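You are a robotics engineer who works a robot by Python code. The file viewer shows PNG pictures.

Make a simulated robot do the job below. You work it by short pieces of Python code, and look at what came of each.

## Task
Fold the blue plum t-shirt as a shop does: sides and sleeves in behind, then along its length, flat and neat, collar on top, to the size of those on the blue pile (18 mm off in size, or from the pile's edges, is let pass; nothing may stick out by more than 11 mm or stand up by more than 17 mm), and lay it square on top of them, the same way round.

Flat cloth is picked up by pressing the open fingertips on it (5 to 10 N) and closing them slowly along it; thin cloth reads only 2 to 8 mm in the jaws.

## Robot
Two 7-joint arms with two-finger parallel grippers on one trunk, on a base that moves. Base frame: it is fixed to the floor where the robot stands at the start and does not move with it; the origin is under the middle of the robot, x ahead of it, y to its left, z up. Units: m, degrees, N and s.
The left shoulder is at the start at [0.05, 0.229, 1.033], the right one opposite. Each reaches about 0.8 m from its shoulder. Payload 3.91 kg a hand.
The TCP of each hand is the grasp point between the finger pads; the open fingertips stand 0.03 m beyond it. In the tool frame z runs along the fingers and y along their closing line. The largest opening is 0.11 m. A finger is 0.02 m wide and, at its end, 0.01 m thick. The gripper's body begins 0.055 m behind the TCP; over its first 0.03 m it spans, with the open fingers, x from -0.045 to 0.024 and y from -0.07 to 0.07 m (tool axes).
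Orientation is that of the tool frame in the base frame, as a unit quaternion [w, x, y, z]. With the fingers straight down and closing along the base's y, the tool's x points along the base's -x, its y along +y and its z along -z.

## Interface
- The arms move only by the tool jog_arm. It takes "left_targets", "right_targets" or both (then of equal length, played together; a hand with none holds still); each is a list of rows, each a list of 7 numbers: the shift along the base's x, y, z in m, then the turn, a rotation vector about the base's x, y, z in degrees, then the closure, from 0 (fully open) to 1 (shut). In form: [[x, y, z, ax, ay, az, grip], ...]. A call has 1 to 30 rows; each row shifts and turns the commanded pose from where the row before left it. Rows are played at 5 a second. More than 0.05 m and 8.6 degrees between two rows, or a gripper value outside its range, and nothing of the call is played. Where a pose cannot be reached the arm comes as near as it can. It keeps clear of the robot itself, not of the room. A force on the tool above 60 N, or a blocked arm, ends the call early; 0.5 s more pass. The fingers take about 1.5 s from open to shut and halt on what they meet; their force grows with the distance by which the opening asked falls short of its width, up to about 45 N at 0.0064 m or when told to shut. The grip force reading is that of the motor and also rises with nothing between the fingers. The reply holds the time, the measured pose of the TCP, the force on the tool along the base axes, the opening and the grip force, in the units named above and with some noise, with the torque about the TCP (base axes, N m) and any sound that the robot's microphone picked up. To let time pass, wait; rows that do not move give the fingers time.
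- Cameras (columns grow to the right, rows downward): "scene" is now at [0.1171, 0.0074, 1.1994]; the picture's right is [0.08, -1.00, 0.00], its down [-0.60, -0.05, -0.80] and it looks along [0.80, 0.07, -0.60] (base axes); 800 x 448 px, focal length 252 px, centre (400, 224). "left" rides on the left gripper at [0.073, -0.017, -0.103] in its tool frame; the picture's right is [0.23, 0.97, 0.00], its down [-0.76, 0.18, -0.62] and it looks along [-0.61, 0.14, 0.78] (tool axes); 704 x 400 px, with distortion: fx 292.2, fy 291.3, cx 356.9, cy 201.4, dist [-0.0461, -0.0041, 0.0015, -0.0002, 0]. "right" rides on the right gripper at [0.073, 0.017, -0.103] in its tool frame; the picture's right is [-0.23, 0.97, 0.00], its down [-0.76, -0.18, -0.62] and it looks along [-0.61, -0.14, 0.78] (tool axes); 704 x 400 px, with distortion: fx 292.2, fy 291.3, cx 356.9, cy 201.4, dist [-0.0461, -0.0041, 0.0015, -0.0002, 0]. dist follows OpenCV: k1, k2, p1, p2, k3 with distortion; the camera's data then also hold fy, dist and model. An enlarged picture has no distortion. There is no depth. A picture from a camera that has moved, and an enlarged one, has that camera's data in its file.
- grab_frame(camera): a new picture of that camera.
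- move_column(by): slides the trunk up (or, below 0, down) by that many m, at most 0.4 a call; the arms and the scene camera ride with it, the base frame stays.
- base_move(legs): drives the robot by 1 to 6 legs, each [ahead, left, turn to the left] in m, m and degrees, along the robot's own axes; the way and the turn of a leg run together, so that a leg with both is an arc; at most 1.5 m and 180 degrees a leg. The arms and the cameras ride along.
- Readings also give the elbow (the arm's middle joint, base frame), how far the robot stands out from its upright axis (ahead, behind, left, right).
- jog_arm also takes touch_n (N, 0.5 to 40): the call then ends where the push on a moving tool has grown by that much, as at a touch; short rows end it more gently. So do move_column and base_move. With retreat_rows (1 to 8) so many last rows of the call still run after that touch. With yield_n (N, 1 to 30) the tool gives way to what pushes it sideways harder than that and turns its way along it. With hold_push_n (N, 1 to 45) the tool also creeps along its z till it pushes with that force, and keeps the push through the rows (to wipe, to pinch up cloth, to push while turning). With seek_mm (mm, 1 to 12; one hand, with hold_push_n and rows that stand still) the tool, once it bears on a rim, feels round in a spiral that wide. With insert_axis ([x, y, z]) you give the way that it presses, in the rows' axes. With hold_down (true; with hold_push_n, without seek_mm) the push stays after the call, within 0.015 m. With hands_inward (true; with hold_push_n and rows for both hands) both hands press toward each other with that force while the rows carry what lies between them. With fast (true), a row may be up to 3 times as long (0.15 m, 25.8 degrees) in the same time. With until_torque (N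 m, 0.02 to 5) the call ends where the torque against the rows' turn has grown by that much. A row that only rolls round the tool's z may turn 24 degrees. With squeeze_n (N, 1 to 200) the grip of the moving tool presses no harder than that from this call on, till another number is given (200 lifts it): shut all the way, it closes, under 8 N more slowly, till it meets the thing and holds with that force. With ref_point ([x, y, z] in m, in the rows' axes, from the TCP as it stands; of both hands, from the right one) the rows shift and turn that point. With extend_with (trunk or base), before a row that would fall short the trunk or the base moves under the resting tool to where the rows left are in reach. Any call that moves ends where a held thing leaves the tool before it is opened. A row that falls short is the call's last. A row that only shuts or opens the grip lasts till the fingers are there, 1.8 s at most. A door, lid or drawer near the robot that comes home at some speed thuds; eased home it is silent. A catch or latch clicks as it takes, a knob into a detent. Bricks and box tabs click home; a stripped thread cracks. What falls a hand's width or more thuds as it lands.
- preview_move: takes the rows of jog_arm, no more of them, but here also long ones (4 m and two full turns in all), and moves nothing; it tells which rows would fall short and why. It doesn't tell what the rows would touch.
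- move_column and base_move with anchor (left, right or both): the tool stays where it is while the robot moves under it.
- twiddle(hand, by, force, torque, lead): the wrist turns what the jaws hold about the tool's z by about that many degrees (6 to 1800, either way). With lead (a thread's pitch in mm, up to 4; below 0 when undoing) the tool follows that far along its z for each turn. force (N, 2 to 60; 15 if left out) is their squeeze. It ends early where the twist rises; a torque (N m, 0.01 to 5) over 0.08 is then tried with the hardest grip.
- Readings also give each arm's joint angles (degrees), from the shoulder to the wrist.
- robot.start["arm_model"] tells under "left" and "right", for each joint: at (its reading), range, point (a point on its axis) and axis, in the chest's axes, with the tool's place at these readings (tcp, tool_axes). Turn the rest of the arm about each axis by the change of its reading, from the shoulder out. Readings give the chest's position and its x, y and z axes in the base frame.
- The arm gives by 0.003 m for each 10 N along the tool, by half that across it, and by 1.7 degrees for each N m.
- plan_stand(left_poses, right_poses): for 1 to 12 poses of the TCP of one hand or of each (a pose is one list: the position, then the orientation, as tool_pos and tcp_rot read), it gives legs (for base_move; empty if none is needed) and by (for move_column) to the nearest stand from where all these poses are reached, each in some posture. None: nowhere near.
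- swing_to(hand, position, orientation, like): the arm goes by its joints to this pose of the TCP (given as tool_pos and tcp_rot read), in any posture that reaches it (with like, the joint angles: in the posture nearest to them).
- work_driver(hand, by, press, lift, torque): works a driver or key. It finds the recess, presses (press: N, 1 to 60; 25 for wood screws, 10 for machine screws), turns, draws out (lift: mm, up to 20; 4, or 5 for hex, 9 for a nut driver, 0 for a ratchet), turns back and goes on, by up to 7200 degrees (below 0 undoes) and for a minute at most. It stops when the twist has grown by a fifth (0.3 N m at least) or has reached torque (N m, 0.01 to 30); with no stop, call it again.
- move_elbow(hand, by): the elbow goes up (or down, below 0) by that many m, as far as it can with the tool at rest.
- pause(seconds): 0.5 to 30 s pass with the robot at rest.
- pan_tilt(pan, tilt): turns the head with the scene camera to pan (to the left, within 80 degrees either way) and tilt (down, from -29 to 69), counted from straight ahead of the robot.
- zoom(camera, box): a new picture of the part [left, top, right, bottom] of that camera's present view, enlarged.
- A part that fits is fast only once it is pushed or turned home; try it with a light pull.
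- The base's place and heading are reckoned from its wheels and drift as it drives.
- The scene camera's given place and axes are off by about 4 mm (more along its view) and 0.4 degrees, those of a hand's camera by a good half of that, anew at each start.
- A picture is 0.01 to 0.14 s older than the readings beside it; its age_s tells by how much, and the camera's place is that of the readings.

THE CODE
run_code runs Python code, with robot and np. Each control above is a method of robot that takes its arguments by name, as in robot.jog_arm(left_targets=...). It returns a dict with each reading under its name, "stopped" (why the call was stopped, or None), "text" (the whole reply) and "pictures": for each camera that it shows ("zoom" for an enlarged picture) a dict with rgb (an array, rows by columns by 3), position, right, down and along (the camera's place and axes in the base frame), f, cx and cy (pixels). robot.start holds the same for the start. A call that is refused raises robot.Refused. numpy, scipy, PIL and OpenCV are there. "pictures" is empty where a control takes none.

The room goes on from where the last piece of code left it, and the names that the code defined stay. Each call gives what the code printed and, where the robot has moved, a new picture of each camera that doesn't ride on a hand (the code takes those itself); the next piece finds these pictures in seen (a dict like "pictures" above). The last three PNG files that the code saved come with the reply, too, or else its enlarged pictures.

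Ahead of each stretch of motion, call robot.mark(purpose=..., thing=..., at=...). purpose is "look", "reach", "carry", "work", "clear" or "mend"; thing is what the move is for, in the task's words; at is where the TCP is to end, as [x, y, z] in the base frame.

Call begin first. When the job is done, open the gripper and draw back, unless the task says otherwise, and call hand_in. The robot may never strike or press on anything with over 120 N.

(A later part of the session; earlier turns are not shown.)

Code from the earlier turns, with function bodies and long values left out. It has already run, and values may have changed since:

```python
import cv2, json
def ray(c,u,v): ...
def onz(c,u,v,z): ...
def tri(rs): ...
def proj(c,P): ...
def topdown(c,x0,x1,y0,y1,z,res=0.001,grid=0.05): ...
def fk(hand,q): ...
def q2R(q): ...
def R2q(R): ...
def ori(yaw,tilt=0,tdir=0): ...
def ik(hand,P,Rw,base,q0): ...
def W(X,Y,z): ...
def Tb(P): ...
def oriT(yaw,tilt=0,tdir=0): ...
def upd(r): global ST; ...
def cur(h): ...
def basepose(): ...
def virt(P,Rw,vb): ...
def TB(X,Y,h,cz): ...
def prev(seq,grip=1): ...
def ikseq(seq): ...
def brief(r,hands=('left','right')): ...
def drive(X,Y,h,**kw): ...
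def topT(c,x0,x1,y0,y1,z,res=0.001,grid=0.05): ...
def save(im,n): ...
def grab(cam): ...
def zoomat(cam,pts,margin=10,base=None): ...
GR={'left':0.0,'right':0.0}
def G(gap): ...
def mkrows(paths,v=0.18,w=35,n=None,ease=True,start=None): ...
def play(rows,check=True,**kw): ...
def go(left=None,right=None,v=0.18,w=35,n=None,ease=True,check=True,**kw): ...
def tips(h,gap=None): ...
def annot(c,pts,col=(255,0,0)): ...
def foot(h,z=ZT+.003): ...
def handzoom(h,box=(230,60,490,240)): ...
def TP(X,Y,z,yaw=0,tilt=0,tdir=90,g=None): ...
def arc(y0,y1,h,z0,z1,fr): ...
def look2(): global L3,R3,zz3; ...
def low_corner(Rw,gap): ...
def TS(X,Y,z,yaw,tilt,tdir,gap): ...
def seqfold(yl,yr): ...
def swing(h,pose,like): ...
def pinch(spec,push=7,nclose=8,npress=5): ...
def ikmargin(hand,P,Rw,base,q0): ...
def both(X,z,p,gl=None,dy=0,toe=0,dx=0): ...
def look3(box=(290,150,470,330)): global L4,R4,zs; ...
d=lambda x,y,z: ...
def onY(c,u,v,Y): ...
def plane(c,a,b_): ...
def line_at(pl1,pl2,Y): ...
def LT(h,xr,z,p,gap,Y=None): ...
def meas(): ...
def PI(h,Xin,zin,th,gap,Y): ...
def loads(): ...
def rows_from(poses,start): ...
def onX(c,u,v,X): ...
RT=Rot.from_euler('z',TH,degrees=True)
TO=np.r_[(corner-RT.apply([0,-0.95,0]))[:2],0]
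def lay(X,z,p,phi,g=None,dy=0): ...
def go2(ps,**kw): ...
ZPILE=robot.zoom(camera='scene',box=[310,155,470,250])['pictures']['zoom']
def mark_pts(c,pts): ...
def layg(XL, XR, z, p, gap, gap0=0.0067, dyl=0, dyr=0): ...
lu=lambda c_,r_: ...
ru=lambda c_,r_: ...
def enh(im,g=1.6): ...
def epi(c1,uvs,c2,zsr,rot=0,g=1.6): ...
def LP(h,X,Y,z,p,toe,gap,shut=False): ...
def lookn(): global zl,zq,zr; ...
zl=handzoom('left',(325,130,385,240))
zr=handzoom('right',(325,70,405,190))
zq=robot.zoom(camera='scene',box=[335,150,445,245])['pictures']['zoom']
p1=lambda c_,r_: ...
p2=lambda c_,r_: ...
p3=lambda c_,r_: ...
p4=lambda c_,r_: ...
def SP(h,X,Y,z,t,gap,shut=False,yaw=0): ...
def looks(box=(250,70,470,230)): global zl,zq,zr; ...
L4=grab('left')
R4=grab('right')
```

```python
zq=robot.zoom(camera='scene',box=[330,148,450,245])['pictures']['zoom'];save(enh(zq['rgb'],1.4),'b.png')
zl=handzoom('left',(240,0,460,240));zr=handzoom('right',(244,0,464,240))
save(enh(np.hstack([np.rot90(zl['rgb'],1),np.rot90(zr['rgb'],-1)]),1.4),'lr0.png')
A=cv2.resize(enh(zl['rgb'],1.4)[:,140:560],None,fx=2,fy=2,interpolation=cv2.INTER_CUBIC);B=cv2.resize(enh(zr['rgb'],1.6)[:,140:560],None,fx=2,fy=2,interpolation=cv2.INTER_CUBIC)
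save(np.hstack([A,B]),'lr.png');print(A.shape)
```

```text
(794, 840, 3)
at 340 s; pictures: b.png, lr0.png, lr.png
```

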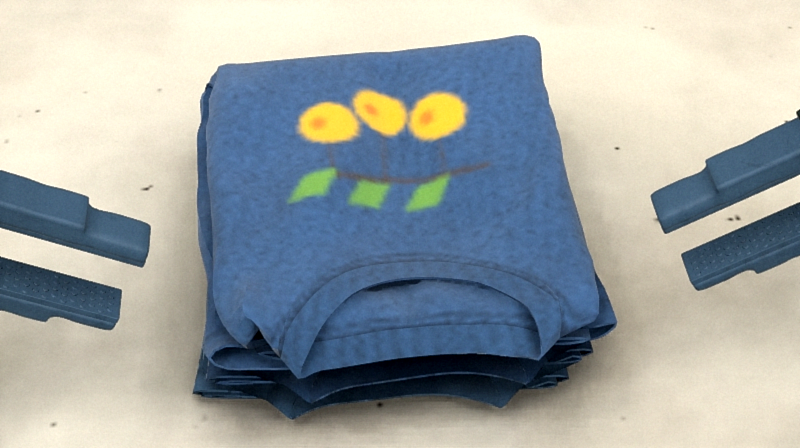

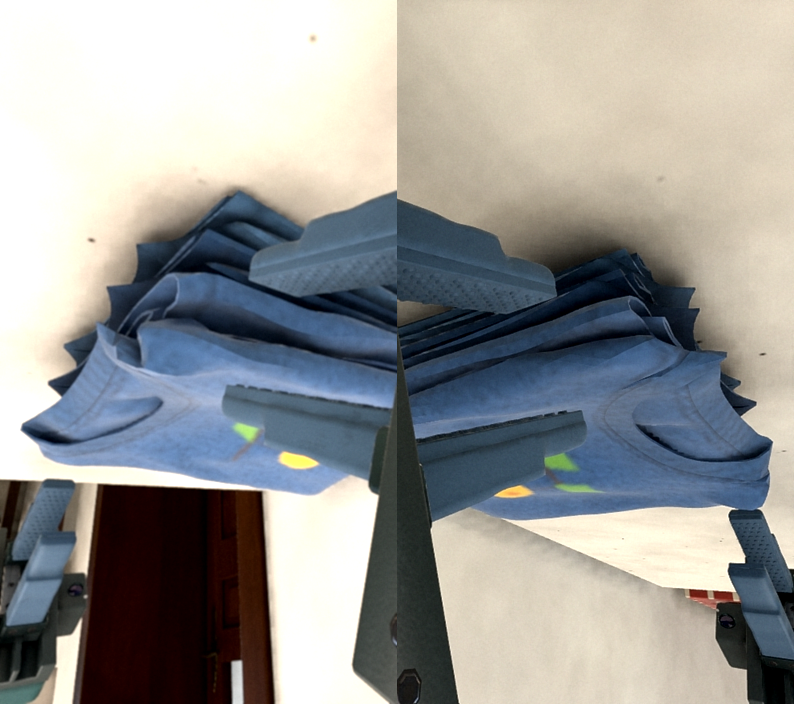

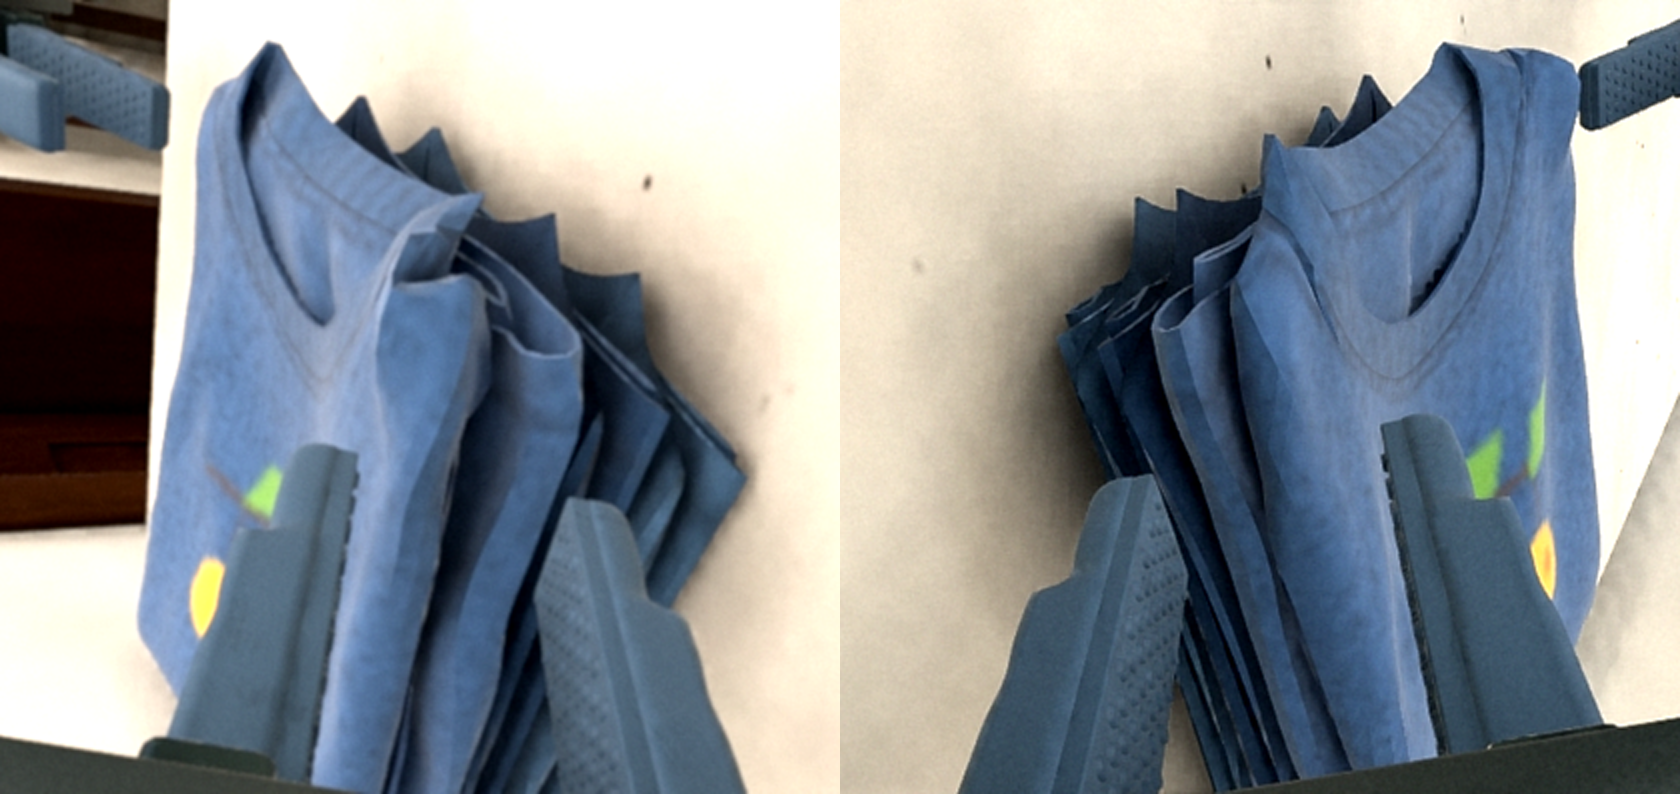

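```python
from scipy.optimize import least_squares
lb=lambda x,y:ray(zl,140+x/2,y/2);rb=lambda x,y:ray(zr,140+(x-840)/2,y/2);sb=lambda x,y:ray(zq,x,y)
obs={'R neck':((272,43),(1270,134),(541,359)),'L neck':((482,192),(1447,43),(300,378)),'pile R neck':((363,96),(1179,189),(527,386)),'bot R neck':((437,127),(1138,198),(501,408)),'pile L neck':((553,214),(1368,75),(309,404)),'bot L neck':((639,274),(1326,107),(292,419)),
 'bot L corner':((747,478),None,(193,391)),'dotA':((647,183),(1269,62),None),'dotB':(None,(1244,188),(380,404)),
 'R leaf':((280,467),None,(407,211)),'L leaf':(None,(1543,378),(289,203))}
def rays_(o,x):
    rs=[]
    if o[0]: a,b=lb(*o[0]);rs.append((a+x[:3],b))
    if o[1]: a,b=rb(*o[1]);rs.append((a+x[3:6],b))
    if o[2]: rs.append(sb(*o[2]))
    return rs
def res(x):
    out=[]
    for k,o in obs.items():
        rs=rays_(o,x);p,e=tri(rs)
        for a,b in rs: out+=list(np.cross(p-a,b))
        if k.startswith('dot'): out.append(p[2]-0.801)
    return np.r_[out,x*0.03]
sol=least_squares(res,np.zeros(6));xo=sol.x;print(RT.inv().apply(xo[:3]),RT.inv().apply(xo[3:]))
more={'L tent':((385,262),(1575,70),(243,316)),'R far top':((140,635),None,(535,37)),'R plum':((207,597),None,(438,115)),'L plum':(None,(1545,555),(328,122)),'R sh top':((215,95),(1290,250),(575,305)),'L hem corner':((578,345),None,(207,350)),'R hem corner':(None,(1155,320),(617,322)),'L sh corner':((478,283),None,(245,345)),'R sh corner':(None,(1232,280),(597,318))}
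for k,o in {**obs,**more}.items():
    p,e=tri(rays_(o,xo));print(k,Tb(p),np.round(e,4))
def onY(r_,Y):
    o,d_=r_;o=Tb(o);d_=RT.inv().apply(d_);return o+d_*(Y-o[1])/d_[1]
print('right edge silhouette seen by left cam')
for uv in[(215,90),(198,150),(193,260),(178,400),(160,500),(143,590),(140,635),(175,695)]:
    a,b=lb(*uv);print(uv,onY((a+xo[:3],b),-0.672))
print('left edge silhouette seen by right cam')
for uv in[(1578,70),(1576,150),(1578,300),(1590,420),(1598,520),(1597,590),(1580,645)]:
    a,b=rb(*uv);print(uv,onY((a+xo[3:],b),-0.518))
```

```text
[-0.006   0.0073  0.0004] [ 0.0035  0.0003 -0.0063]
R neck [ 0.2716 -0.652   0.8568] [0.0006 0.0003 0.0004]
L neck [ 0.2764 -0.5388  0.8516] [0.0005 0.0006 0.0004]
pile R neck [ 0.2796 -0.6479  0.8291] [0.0006 0.0001 0.0007]
bot R neck [ 0.2827 -0.6364  0.8091] [0.0003 0.0002 0.0003]
pile L neck [ 0.2796 -0.5418  0.8289] [0.0004 0.0004 0.0006]
bot L neck [ 0.2875 -0.5313  0.8084] [0.0002 0.0004 0.0003]
bot L corner [ 0.3133 -0.4808  0.8046] [0.0007 0.0007]
dotA [ 0.2714 -0.547   0.8009] [0.0001 0.0001]
dotB [ 0.2976 -0.5761  0.8011] [0.0005 0.0005]
R leaf [ 0.3746 -0.598   0.8624] [0.0006 0.0006]
L leaf [ 0.3748 -0.538   0.8736] [0.0003 0.0003]
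L tent [ 0.2889 -0.518   0.8816] [0.0032 0.0028 0.0015]
R far top [ 0.505  -0.6845  0.8784] [0.0012 0.0012]
R plum [ 0.4397 -0.6209  0.8736] [0.0005 0.0005]
L plum [ 0.4305 -0.5602  0.8787] [0.0019 0.0019]
R sh top [ 0.29   -0.6703  0.8675] [0.0009 0.0025 0.003 ]
L hem corner [ 0.2928 -0.4954  0.8528] [0.0035 0.0035]
R hem corner [ 0.2926 -0.6937  0.8511] [0.0027 0.0027]
L sh corner [ 0.2877 -0.5151  0.8632] [0.001 0.001]
R sh corner [ 0.2895 -0.6818  0.8605] [0.0012 0.0012]
right edge silhouette seen by left cam
(215, 90) [ 0.2892 -0.672   0.8661]
(198, 150) [ 0.306  -0.672   0.8701]
(193, 260) [ 0.339  -0.672   0.8696]
(178, 400) [ 0.3885 -0.672   0.872 ]
(160, 500) [ 0.4298 -0.672   0.8768]
(143, 590) [ 0.472  -0.672   0.8821]
(140, 635) [ 0.4956 -0.672   0.8827]
(175, 695) [ 0.5335 -0.672   0.8659]
left edge silhouette seen by right cam
(1578, 70) [ 0.2919 -0.518   0.8821]
(1576, 150) [ 0.3124 -0.518   0.8809]
(1578, 300) [ 0.3571 -0.518   0.8803]
(1590, 420) [ 0.3997 -0.518   0.8833]
(1598, 520) [ 0.4408 -0.518   0.8854]
(1597, 590) [ 0.4736 -0.518   0.8846]
(1580, 645) [ 0.5032 -0.518   0.8771]
at 340 s; pictures: none, as the robot has not moved
```

```python
ZQ1=zq;ZL1=zl;ZR1=zr
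robot.mark(purpose='work',thing='side folds of the blue plum t-shirt',at=[float(x) for x in W(0.46,-0.60,0.87)])
YL,YR=-0.519,-0.677
gp=G(0.055)
r=go(left=[TP(0.37,-0.485,0.925,-35,35,-90,gp),TP(0.463,YL,0.915,-90,0,0,gp)],right=[TP(0.37,-0.71,0.925,35,35,90,gp),TP(0.463,YR,0.915,90,0,0,gp)],v=0.10,w=40)
def lookp(box=(150,20,550,230)):
    global zq,zl,zr
    zq=robot.zoom(camera='scene',box=[330,148,450,245])['pictures']['zoom'];save(enh(zq['rgb'],1.4),'b.png')
    zl=handzoom('left',box);zr=handzoom('right',(704-box[2],box[1],704-box[0],box[3]))
    save(enh(np.vstack([zl['rgb'],zr['rgb']]),1.4),'lr.png')
lookp((120,0,520,230))
```

```text
PREVIEW: left hand would fall short: row 14, 15, 16 (row 14: the arm is stretched; short by 0.016 m and 8.0 degrees; no clear posture reaches the last pose from here; it does with the base 0.1 m ahead and 0.0 to the left; it does with the tool turned by [1.0, -30.0, 0.0] degrees about the base axes; with extend_with the robot looks for a place from which the rows are in reach)
at 340 s; pictures: scene, b.png, lr.png
```

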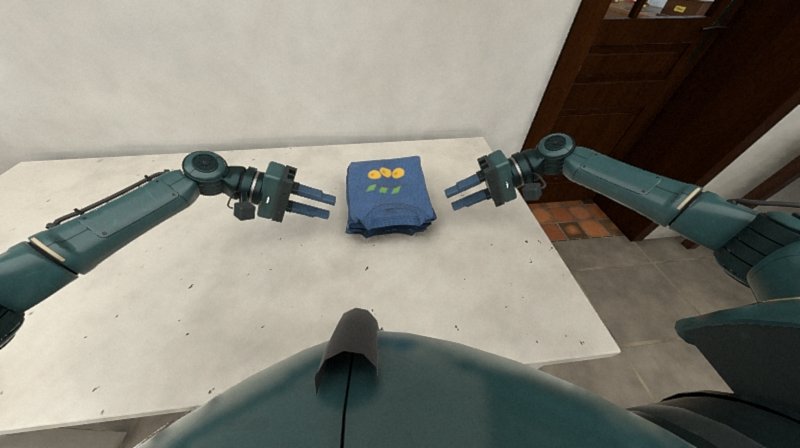

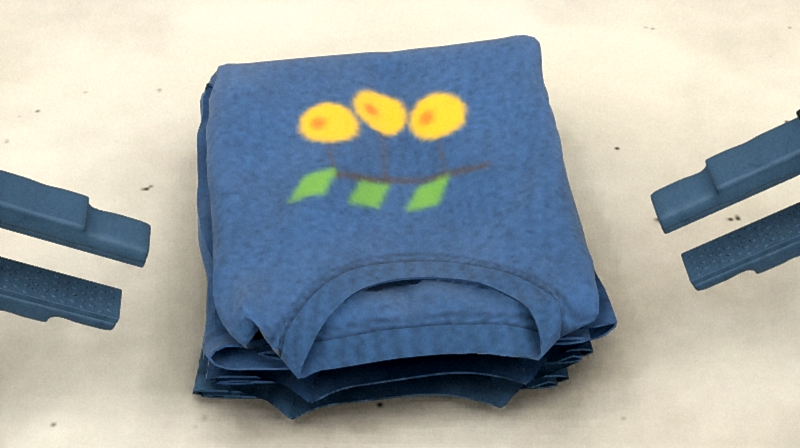

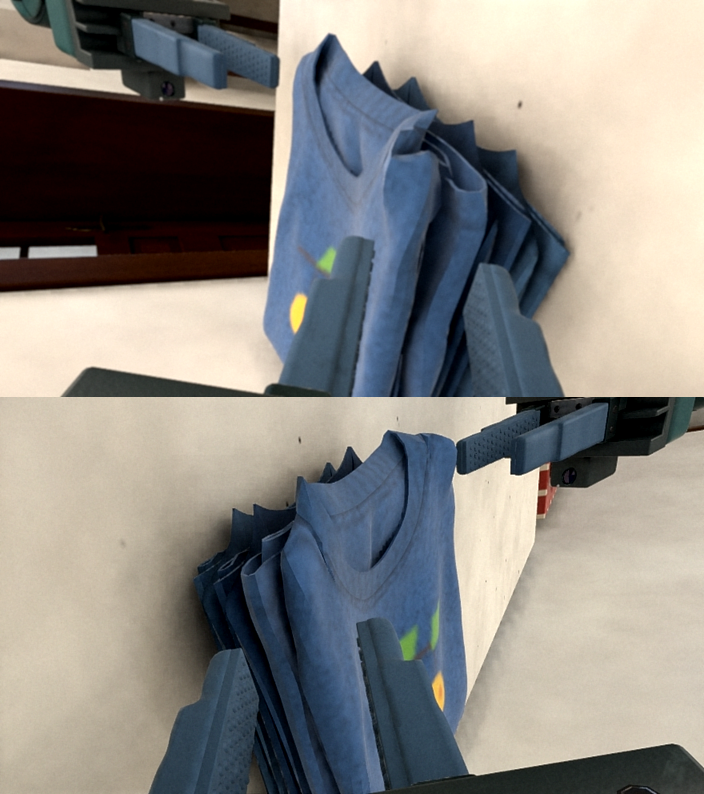

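```python
def PP(X,z,t=25,gap=0.055,yl=None,yr=None,dx=0.004,dz=0):
    return TP(X+dx,YL if yl is None else yl,z+dz,-90,t,-90,G(gap)),TP(X-dx,YR if yr is None else yr,z-dz,90,t,90,G(gap))
b0=basepose()
for t in(25,35):
    seq=[(b0,TP(0.37,-0.485,0.925,-35,45,-90),TP(0.37,-0.71,0.925,35,45,90)),(b0,)+PP(0.463,0.915,t),(b0,)+PP(0.463,0.84,t),(b0,)+PP(0.34,0.84,t)]
    ikseq(seq);print(prev(seq)['text'][:500])
print(np.round(RT.inv().apply(PP(0.46,0.9)[0][1].apply(np.eye(3))),2))
```

```text
[ 76  32 -72  71 114 -71  -5] e0/0 | [ 74  45 -69  73 117 -75 -11] e0/0 |
 [ 89  -7 -73   8  97 -84 -78] e6/2 | [ 87  17 -79  34 103 -85 -72] e0/0 |
 [ 82  -7 -72   8  95 -77 -81] e8/3 | [ 80  15 -79  30 103 -79 -76] e0/0 |
 [ 73  23 -76  75  90 -75 -44] e0/0 | [ 75  41 -81  85  98 -71 -48] e0/0 |
left hand would fall short: row 2, 3 (row 2: the arm is stretched; short by 0.016 m and 8.0 degrees; another posture of the arm reaches the last pose; with extend_with the robot looks for a place from which the rows are in reach)
 [ 76  32 -72  71 114 -71  -5] e0/0 | [ 74  45 -69  73 117 -75 -11] e0/0 |
 [ 87  -4 -69   8 103 -83 -82] e4/2 | [ 84  19 -73  34 108 -84 -76] e0/0 |
 [ 80  -4 -69   8 103 -76 -86] e7/3 | [ 77  16 -74  27 108 -79 -83] e0/0 |
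 [ 69  27 -73  76  97 -68 -51] e0/0 | [ 69  44 -76  84 104 -67 -56] e0/0 |
left hand would fall short: row 2, 3 (row 2: the arm is stretched; short by 0.01 m and 5.0 degrees; another posture of the arm reaches the last pose; with extend_with the robot looks for a place from which the rows are in reach)
[[-0.    0.91 -0.42]
 [ 1.    0.   -0.  ]
 [-0.   -0.42 -0.91]]
at 340 s; pictures: scene
```

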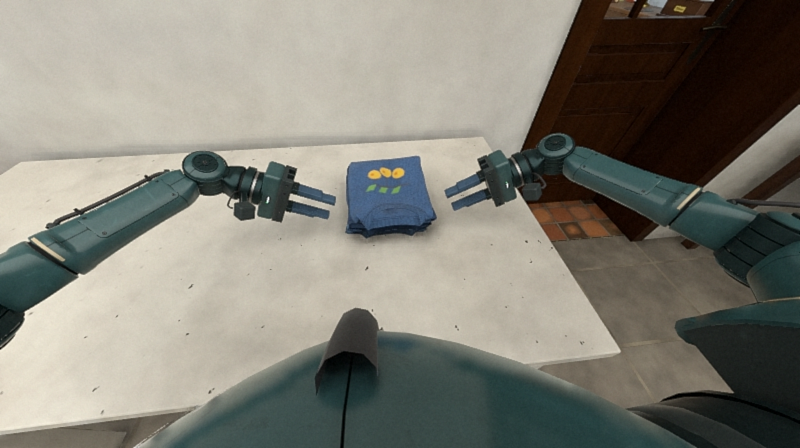

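```python
r=go(left=[TP(0.355,-0.485,0.922,-35,42,-90,gp),TP(0.412,YL+0.004,0.915,-90,25,-90,gp)],right=[TP(0.37,-0.71,0.922,35,42,90,gp),TP(0.462,YR-0.004,0.915,90,25,90,gp)],v=0.10,w=40)
lookp((100,0,600,260))
```

```text
t 343.5 stopped: None
  left T [ 0.4121 -0.5018  0.9418] F [0.3, 0.4, -0.6] gap 0.0548 gf 0.1 q [84.4, 12.9, -76.2, 50.3, 98.3, -82.2, -56.2]
  right T [ 0.4627 -0.6928  0.9414] F [0.0, 0.0, 0.2] gap 0.055 gf 0.0 q [85.8, 15.4, -73.6, 32.0, 98.5, -87.2, -72.6]
at 344 s; pictures: scene, b.png, lr.png
```

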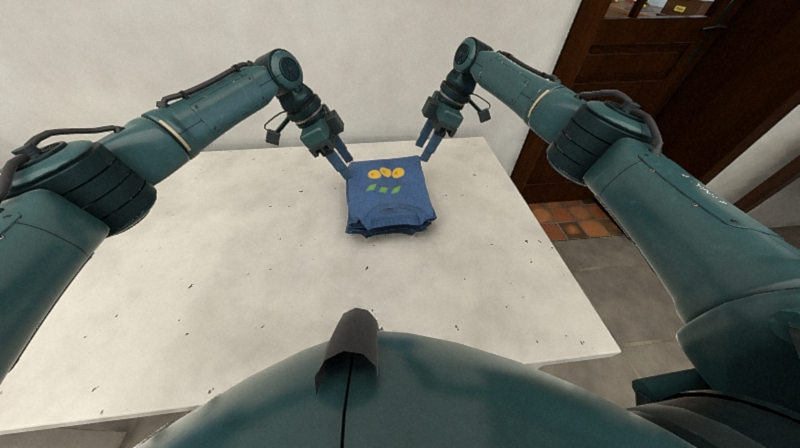

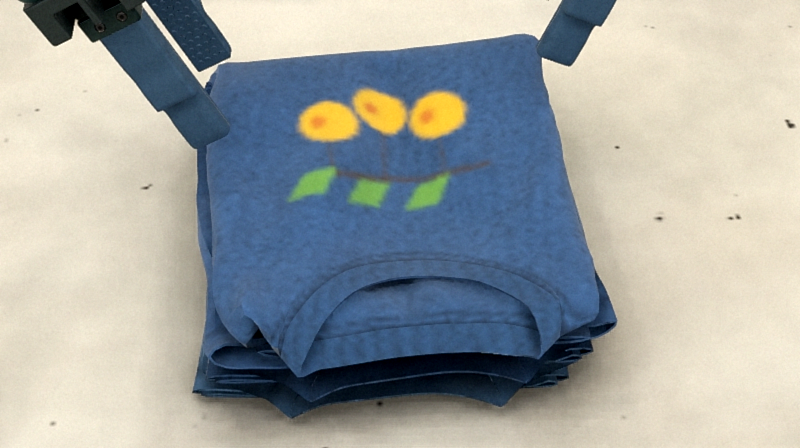

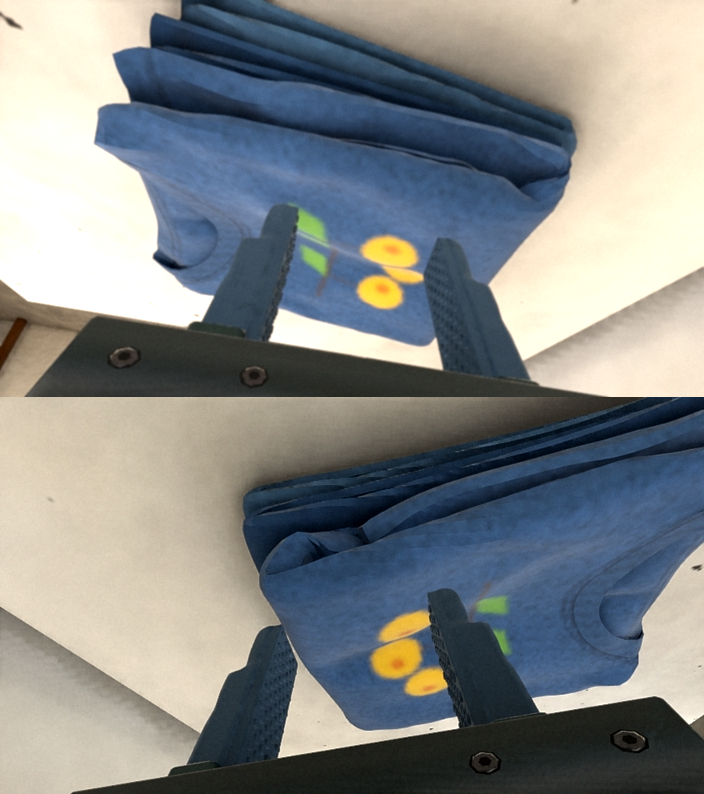

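```python
def onYp(c,Y,x0,x1,z0,z1,res=0.0003,off=np.zeros(3)):
    xs=np.arange(x0,x1,res);zs_=np.arange(z1,z0,-res);Xg,Zg=np.meshgrid(xs,zs_)
    P=RT.apply(np.stack([Xg.ravel(),np.full(Xg.size,Y),Zg.ravel()],1))+TO-off
    uv=proj(c,P).astype(np.float32);im=cv2.remap(c['rgb'],uv[:,0].reshape(Xg.shape),uv[:,1].reshape(Xg.shape),cv2.INTER_CUBIC)
    im=enh(im,1.6).copy();ov=im.copy()
    for z in np.arange(np.ceil(z0*100)/100,z1,0.01):
        r_=int(round((z1-z)/res));cv2.line(ov,(0,r_),(im.shape[1],r_),(255,0,0),1)
        for i_ in(im,ov):cv2.putText(i_,'%.2f'%z,(2,r_-2),0,0.4,(255,0,0),1)
    for x in np.arange(np.ceil(x0*50)/50,x1,0.02):
        c_=int(round((x-x0)/res));cv2.line(ov,(c_,0),(c_,im.shape[0]),(255,0,0),1)
        for i_ in(im,ov):cv2.putText(i_,'%.2f'%x,(c_+2,12),0,0.4,(255,0,0),1)
    return cv2.addWeighted(im,0.65,ov,0.35,0)
LA=grab('left');RA=grab('right')
save(np.vstack([onYp(zl,-0.508,0.26,0.55,0.79,0.91),onYp(zr,-0.688,0.26,0.55,0.79,0.91)]),'side.png')
print(Tb(zl['position']),Tb(zr['position']))
for nm,rs in[('L plum',[ray(zl,383,251),ray(zr,420,683-397),ray(zq,320,122)]),('R plum',[ray(zl,373,290),ray(zr,399,628-397),ray(zq,428,116)]),('R far top',[ray(zl,430,343),ray(zr,262,578-397),ray(zq,535,37)]),('L far top',[ray(zl,556,207),ray(zr,362,728-397),ray(zq,219,66)])]:
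    for sub in([0,2],[1,2],[0,1]):
        p,e=tri([rs[i] for i in sub]);print(nm,sub,Tb(p),np.round(e,4))
```

```text
[ 0.3958 -0.3917  1.004 ] [ 0.446  -0.8026  1.0038]
L plum [0, 2] [ 0.4291 -0.5571  0.8838] [0.002 0.002]
L plum [1, 2] [ 0.4375 -0.5565  0.8739] [0.0012 0.0012]
L plum [0, 1] [ 0.4348 -0.5678  0.8783] [0.0025 0.0025]
R plum [0, 2] [ 0.4369 -0.6153  0.8765] [0.0013 0.0013]
R plum [1, 2] [ 0.4457 -0.6165  0.8671] [0.0014 0.0014]
R plum [0, 1] [ 0.4423 -0.6258  0.872 ] [0.0027 0.0027]
R far top [0, 2] [ 0.5044 -0.6849  0.8783] [0.0016 0.0016]
R far top [1, 2] [ 0.5014 -0.6852  0.8767] [0.0016 0.0016]
R far top [0, 1] [ 0.5028 -0.6864  0.8778] [0.0031 0.0031]
L far top [0, 2] [ 0.4926 -0.5019  0.881 ] [0.0029 0.0029]
L far top [1, 2] [ 0.4914 -0.5011  0.8774] [0.001 0.001]
L far top [0, 1] [ 0.4929 -0.5046  0.8799] [0.0031 0.0031]
at 344 s; pictures: side.png
```

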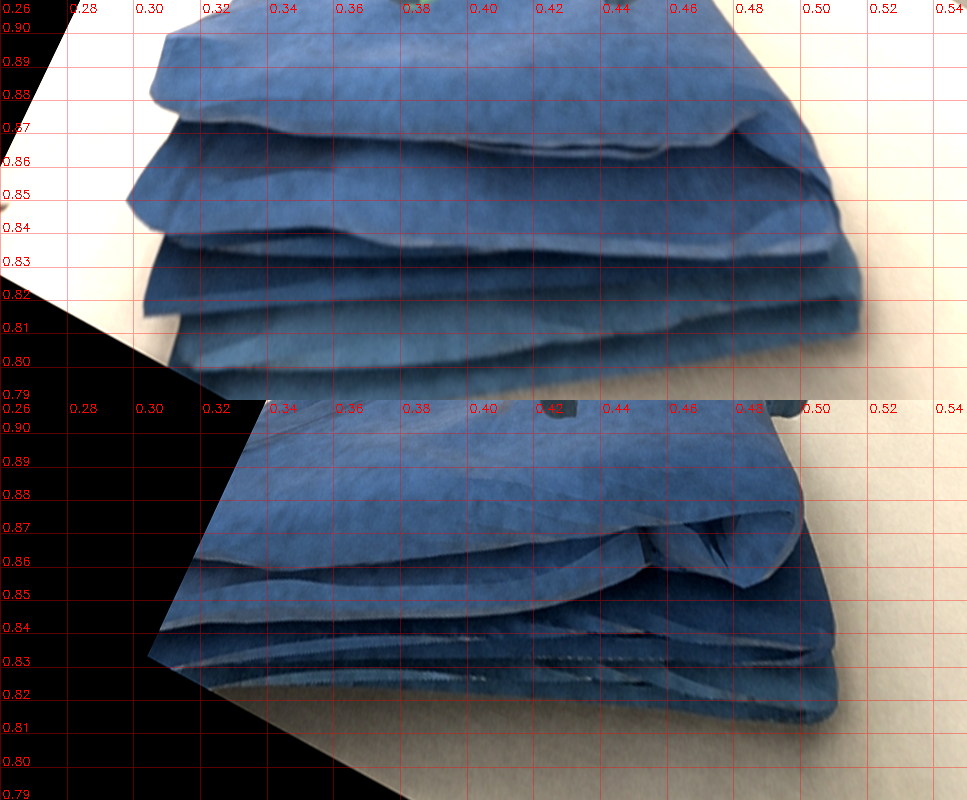

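```python
r=go(left=[TP(0.412,-0.517,0.89,-90,25,-90,gp)],right=[TP(0.456,-0.678,0.887,90,25,90,gp)],v=0.06,ease=False)
r=go(left=[TP(0.412,-0.517,0.828,-90,25,-90,gp)],right=[TP(0.456,-0.678,0.825,90,25,90,gp)],v=0.03,ease=False,touch_n=8)
print([Tb(t) for t in tips('left')],[Tb(t) for t in tips('right')])
lookp((100,0,600,260))
```

```text
t 344.6 stopped: None
  left T [ 0.4124 -0.5042  0.917 ] F [0.4, 0.5, -0.3] gap 0.0548 gf 0.0 q [82.8, 12.7, -78.4, 49.8, 98.9, -79.3, -57.2]
  right T [ 0.4555 -0.691   0.9144] F [0.0, -0.2, -0.2] gap 0.055 gf 0.0 q [82.1, 18.5, -73.2, 38.6, 97.6, -83.6, -70.4]
t 347.0 stopped: stopped in row 8 (right hand): the force on the tool changed by as much as was asked; the commanded pose now lies on the row's line, as far along as the tool got
  left T [ 0.4126 -0.5041  0.8826] F [0.6, 0.6, 2.6] gap 0.0548 gf 0.1 q [79.2, 12.3, -78.3, 48.8, 97.0, -76.3, -58.9]
  right T [ 0.456  -0.6905  0.8804] F [-0.6, -0.6, 4.2] gap 0.055 gf 0.1 q [79.1, 16.7, -72.6, 35.0, 96.5, -81.6, -73.3]
[array([ 0.3853, -0.5168,  0.8552]), array([ 0.4401, -0.5167,  0.8555])] [array([ 0.4836, -0.6777,  0.8533]), array([ 0.4286, -0.6778,  0.8532])]
at 348 s; pictures: scene, b.png, lr.png
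```

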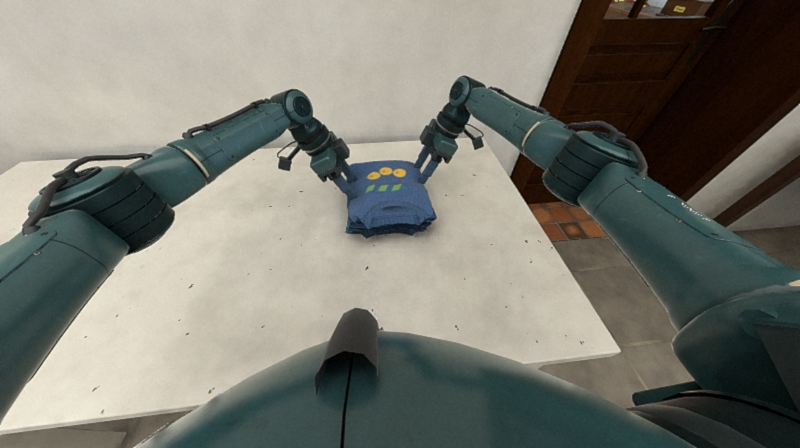

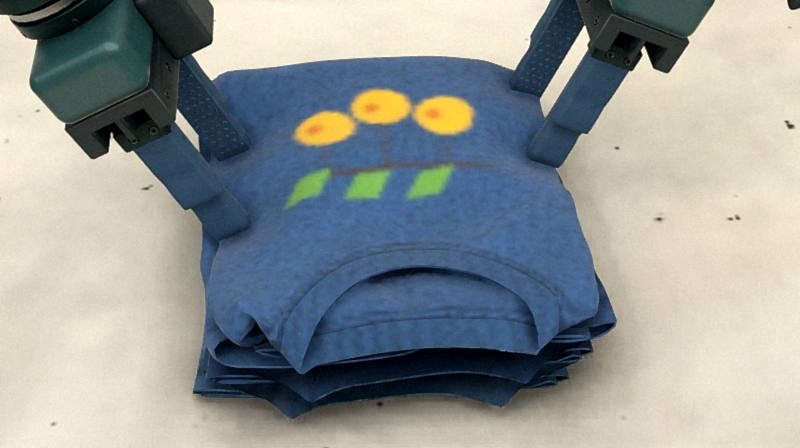

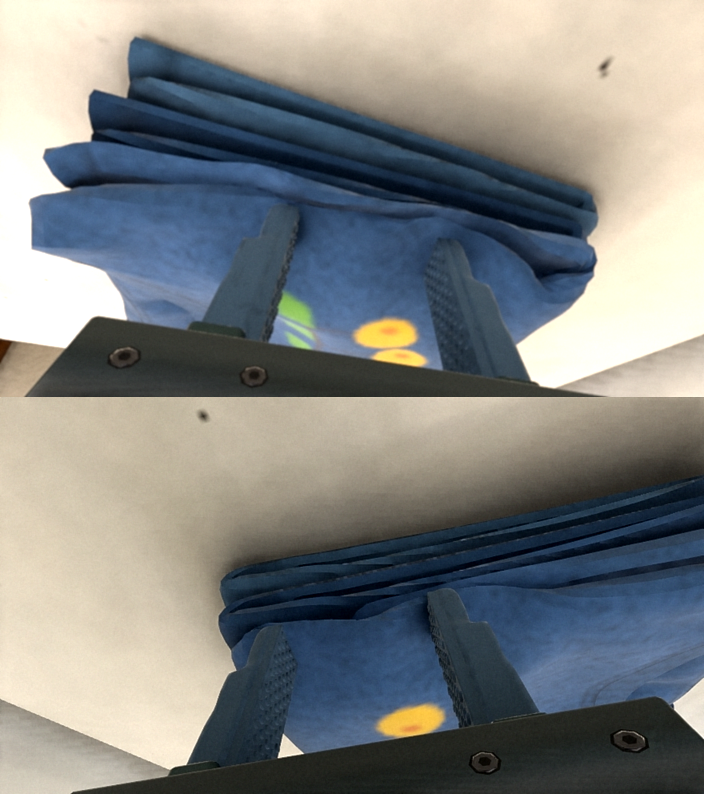

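```python
rows={'left_targets':[[0,0,-0.0022,0,0,0,gp]]+[[0,0,0,0,0,0,gp]]*8,'right_targets':[[0,0,-0.0016,0,0,0,gp]]+[[0,0,0,0,0,0,gp]]*8}
r=play(rows,check=False)
r=go(left=[TP(0.412,YL+0.004,0.915,-90,25,-90,gp)],right=[TP(0.462,YR-0.004,0.915,90,25,90,gp)],v=0.06)
zl0,zr0,zq0=LA,RA,ZQ1
lookp((100,0,600,260))
save(np.vstack([onYp(zl,-0.508,0.26,0.55,0.79,0.91),onYp(zr,-0.688,0.26,0.55,0.79,0.91)]),'side.png')
```

```text
t 350.6 stopped: None
  left T [ 0.4125 -0.5043  0.8818] F [0.4, 0.6, 3.9] gap 0.0548 gf 0.1 q [79.1, 12.2, -78.3, 48.7, 97.0, -76.2, -59.0]
  right T [ 0.4555 -0.6908  0.8802] F [0.4, 0.3, 4.8] gap 0.055 gf 0.1 q [78.9, 16.9, -72.5, 35.4, 96.4, -81.5, -73.2]
t 352.7 stopped: None
  left T [ 0.4117 -0.5029  0.9402] F [0.3, 0.3, -0.8] gap 0.0548 gf 0.1 q [83.9, 13.0, -75.7, 50.7, 97.7, -81.9, -55.9]
  right T [ 0.4627 -0.6947  0.9398] F [0.3, -0.2, 0.0] gap 0.055 gf 0.0 q [84.8, 15.6, -70.8, 32.4, 95.9, -87.6, -71.9]
at 353 s; pictures: scene, b.png, lr.png, side.png
```

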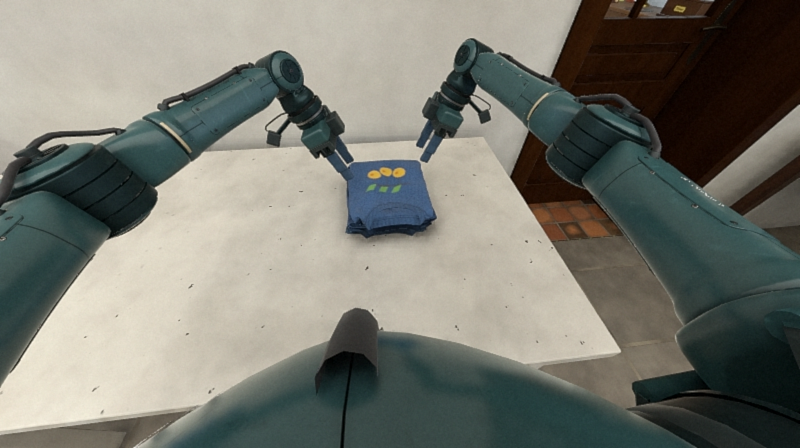

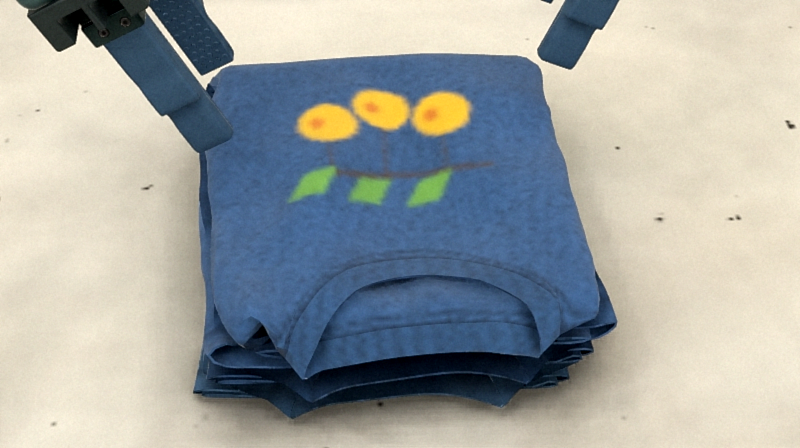

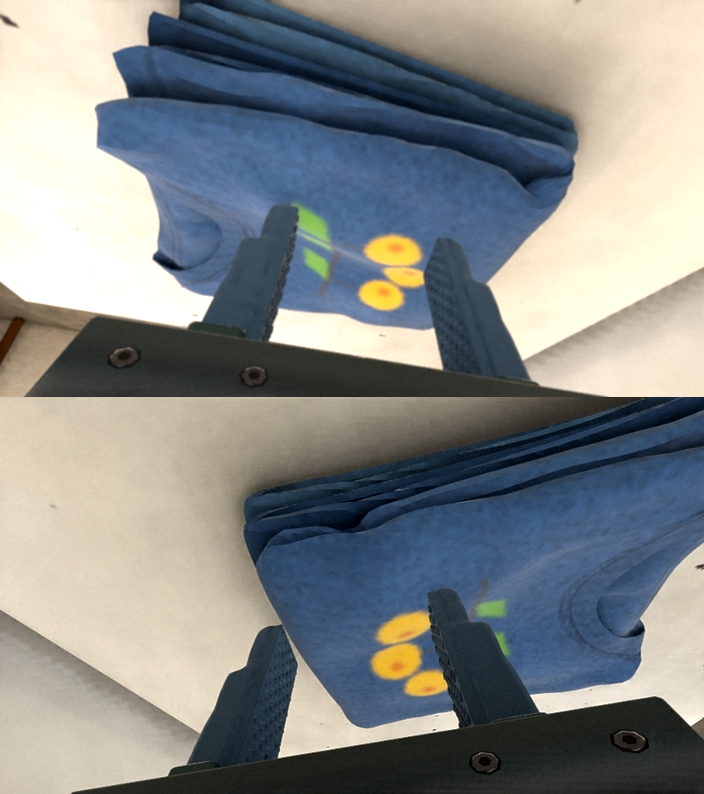

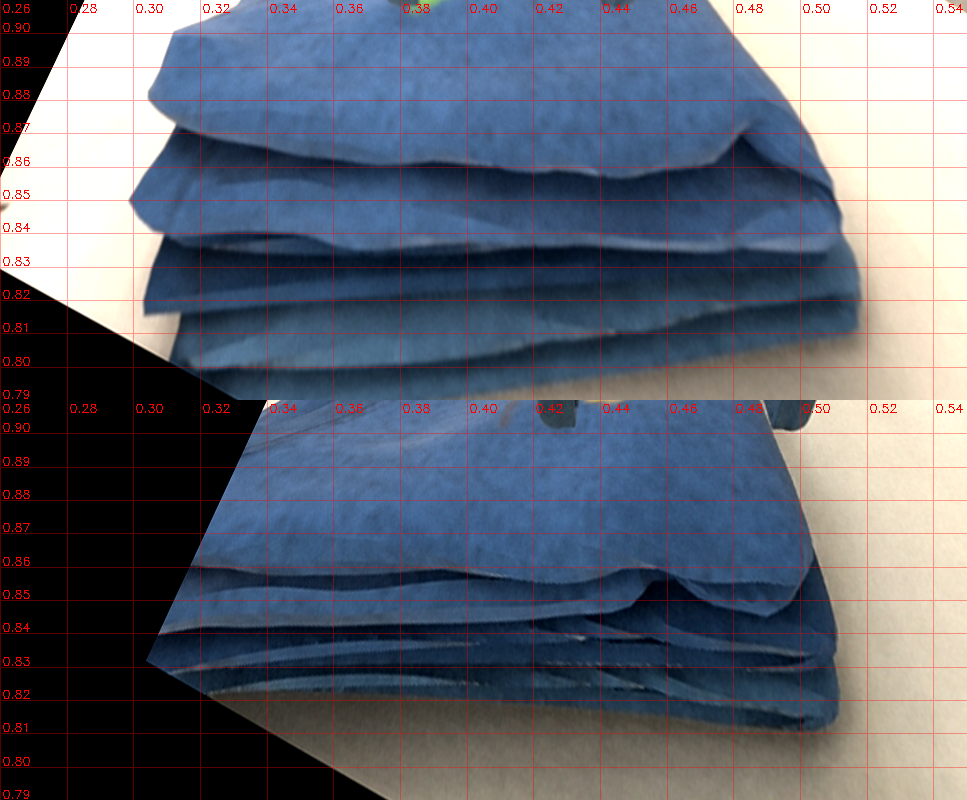

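```python
robot.mark(purpose='work',thing='shoulders of the blue plum t-shirt',at=[float(x) for x in W(0.34,-0.60,0.88)])
r=go(left=[TP(0.36,-0.519,0.908,-90,20,-90,gp),TP(0.344,-0.521,0.89,-90,18,-90,gp)],right=[TP(0.365,-0.678,0.905,90,20,90,gp),TP(0.338,-0.677,0.882,90,18,90,gp)],v=0.10)
r=go(left=[TP(0.344,-0.521,0.851,-90,18,-90,gp)],right=[TP(0.338,-0.677,0.848,90,18,90,gp)],v=0.03,ease=False,touch_n=10)
r=play({'left_targets':[[0,0,0,0,0,0,gp]]*4,'right_targets':[[0,0,0,0,0,0,gp]]*4},check=False)
print([Tb(t) for t in tips('left')],[Tb(t) for t in tips('right')])
lookp((100,0,600,260))
```

```text
t 354.8 stopped: None
  left T [ 0.3439 -0.511   0.9179] F [0.2, 0.4, -0.4] gap 0.0548 gf 0.0 q [82.8, 20.7, -81.1, 74.9, 93.3, -80.2, -38.9]
  right T [ 0.3371 -0.6853  0.9098] F [0.0, 0.1, 0.0] gap 0.055 gf 0.1 q [77.4, 37.6, -75.2, 86.0, 91.3, -82.7, -41.6]
t 356.9 stopped: None
  left T [ 0.3436 -0.5124  0.8818] F [-0.8, 0.3, 5.0] gap 0.0548 gf 0.0 q [79.2, 20.3, -82.2, 74.1, 90.5, -77.0, -40.0]
  right T [ 0.3382 -0.6857  0.882 ] F [0.1, -0.9, 8.8] gap 0.0549 gf 0.2 q [74.4, 37.3, -75.8, 84.9, 89.3, -79.8, -43.1]
t 358.1 stopped: None
  left T [ 0.3434 -0.5124  0.8821] F [-0.1, 0.6, 3.6] gap 0.0548 gf 0.1 q [79.3, 20.3, -82.3, 74.3, 90.4, -77.0, -39.8]
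  right T [ 0.3382 -0.6858  0.8818] F [-0.2, -0.9, 8.4] gap 0.0549 gf 0.1 q [74.4, 37.3, -75.8, 84.9, 89.4, -79.8, -43.1]
[array([ 0.3162, -0.5216,  0.8534]), array([ 0.371 , -0.5216,  0.8537])] [array([ 0.3659, -0.6765,  0.8535]), array([ 0.311 , -0.6764,  0.8531])]
at 358 s; pictures: scene, b.png, lr.png
```

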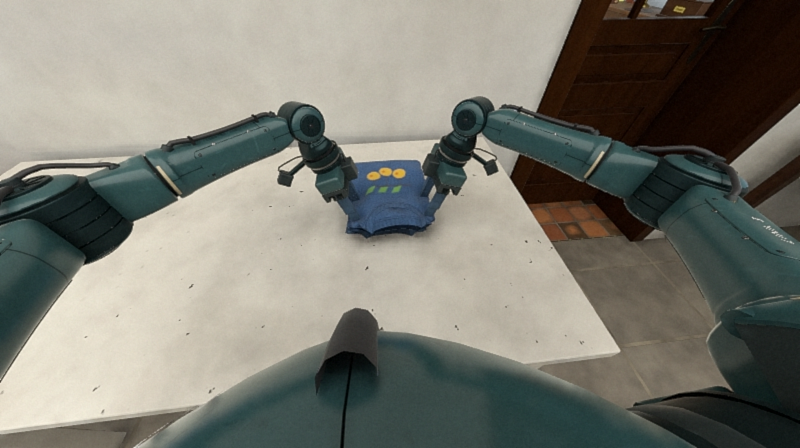

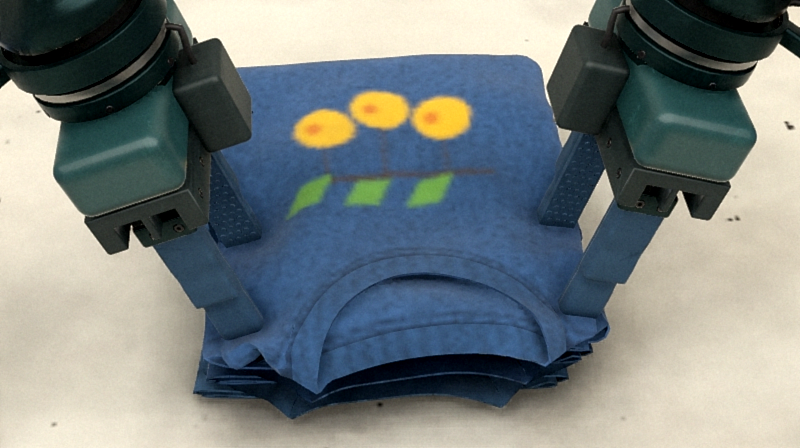

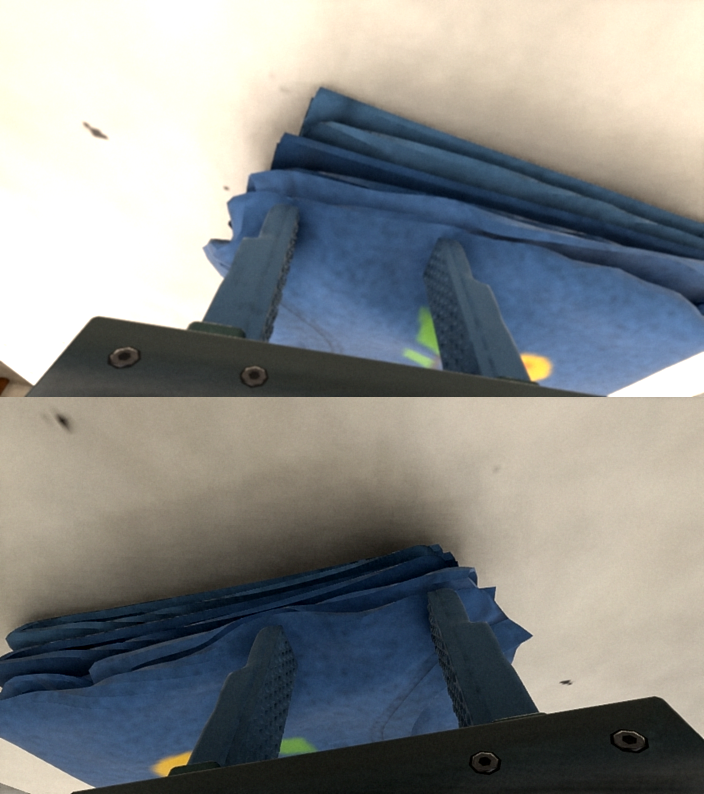

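```python
robot.mark(purpose='work',thing='far fold of the blue plum t-shirt',at=[float(x) for x in W(0.48,-0.58,0.885)])
g2=G(0.012)
r=go(left=[TP(0.347,-0.521,0.90,-90,16,-90,gp),TP(0.43,-0.520,0.925,-90,18,-20,G(0.03)),TP(0.497,-0.521,0.915,-90,30,0,g2)],right=[TP(0.341,-0.677,0.90,90,16,90,gp),TP(0.425,-0.655,0.925,90,18,20,G(0.03)),TP(0.491,-0.637,0.915,90,30,0,g2)],v=0.10,w=35)
lookp((100,0,600,260))
```

```text
t 361.3 stopped: None
  left T [ 0.4827 -0.5207  0.9385] F [-0.3, 0.9, 0.4] gap 0.0127 gf 0.0 q [89.9, 3.1, -92.1, 49.7, 69.2, -67.8, -40.7]
  right T [ 0.4754 -0.6374  0.9359] F [0.1, -0.4, -0.1] gap 0.0133 gf 0.0 q [86.6, 16.8, -86.1, 64.1, 62.7, -72.5, -37.9]
at 361 s; pictures: scene, b.png, lr.png
```

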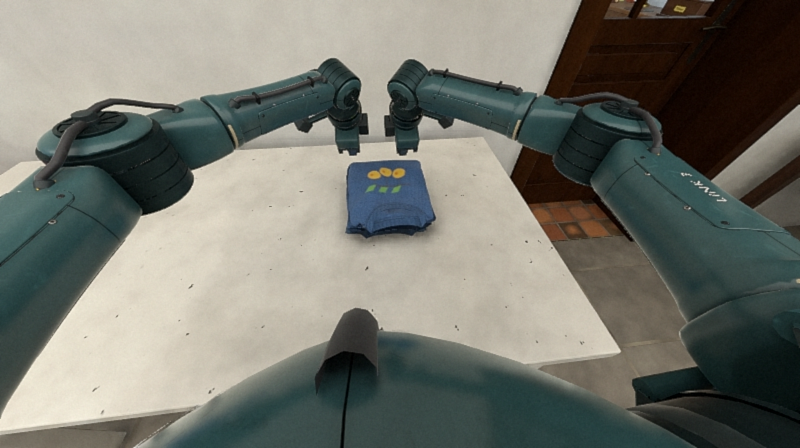

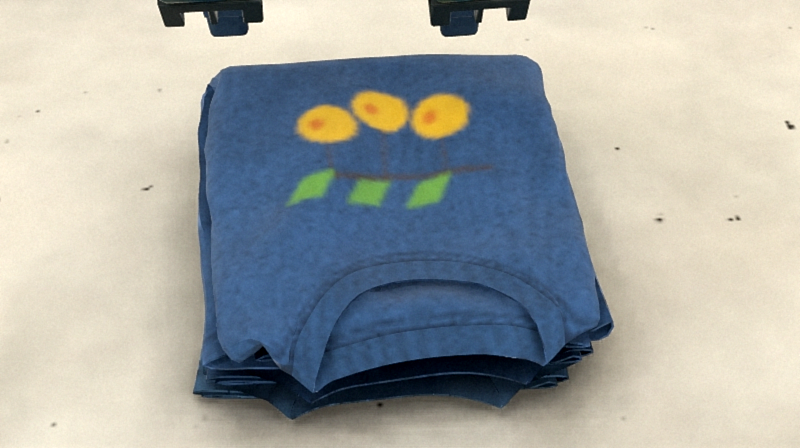

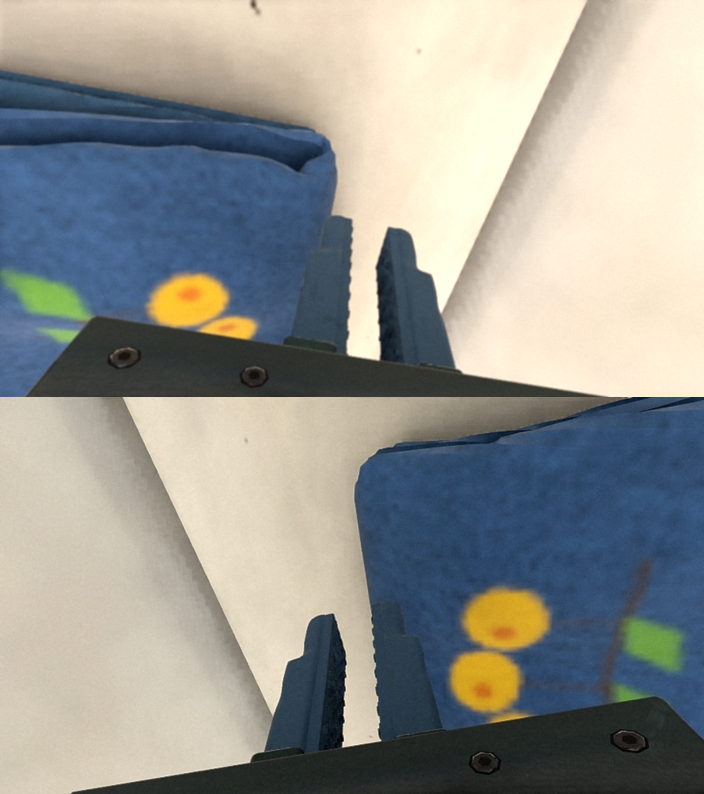

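```python
def pat(pl,pr,hold=4):
    r=go(left=[pl] if pl else None,right=[pr] if pr else None,v=0.035,ease=False,touch_n=9)
    rows={h+'_targets':[[0,0,0,0,0,0,GR[h]]]*hold for h,p in(('left',pl),('right',pr)) if p}
    return play(rows,check=False)
r=pat(TP(0.498,-0.521,0.854,-90,30,0,g2),TP(0.494,-0.637,0.852,90,30,0,g2))
print([Tb(t) for t in tips('left')],[Tb(t) for t in tips('right')])
lookp((100,0,600,260))
```

```text
t 364.4 stopped: stopped in row 9 (right hand): the force on the tool changed by as much as was asked; the commanded pose now lies on the row's line, as far along as the tool got
  left T [ 0.4826 -0.5207  0.8886] F [-1.3, 0.1, 4.1] gap 0.0118 gf 0.1 q [84.8, 2.7, -93.1, 48.6, 65.4, -63.2, -39.2]
  right T [ 0.4782 -0.6364  0.8881] F [-1.4, -0.2, 3.7] gap 0.0106 gf 0.7 q [81.7, 16.1, -87.0, 62.1, 59.0, -67.5, -36.8]
t 365.6 stopped: None
  left T [ 0.4822 -0.521   0.8886] F [-0.6, 0.4, 3.7] gap 0.0118 gf 0.1 q [84.8, 2.7, -93.1, 48.8, 65.3, -63.3, -39.0]
  right T [ 0.4789 -0.6363  0.8882] F [-0.1, -0.1, 4.1] gap 0.0123 gf 0.1 q [81.7, 16.0, -86.8, 61.8, 59.2, -67.6, -37.1]
[array([ 0.4922, -0.5211,  0.8597]), array([ 0.5024, -0.5211,  0.8656])] [array([ 0.4992, -0.6363,  0.8653]), array([ 0.4886, -0.6363,  0.8591])]
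at 366 s; pictures: scene, b.png, lr.png
```

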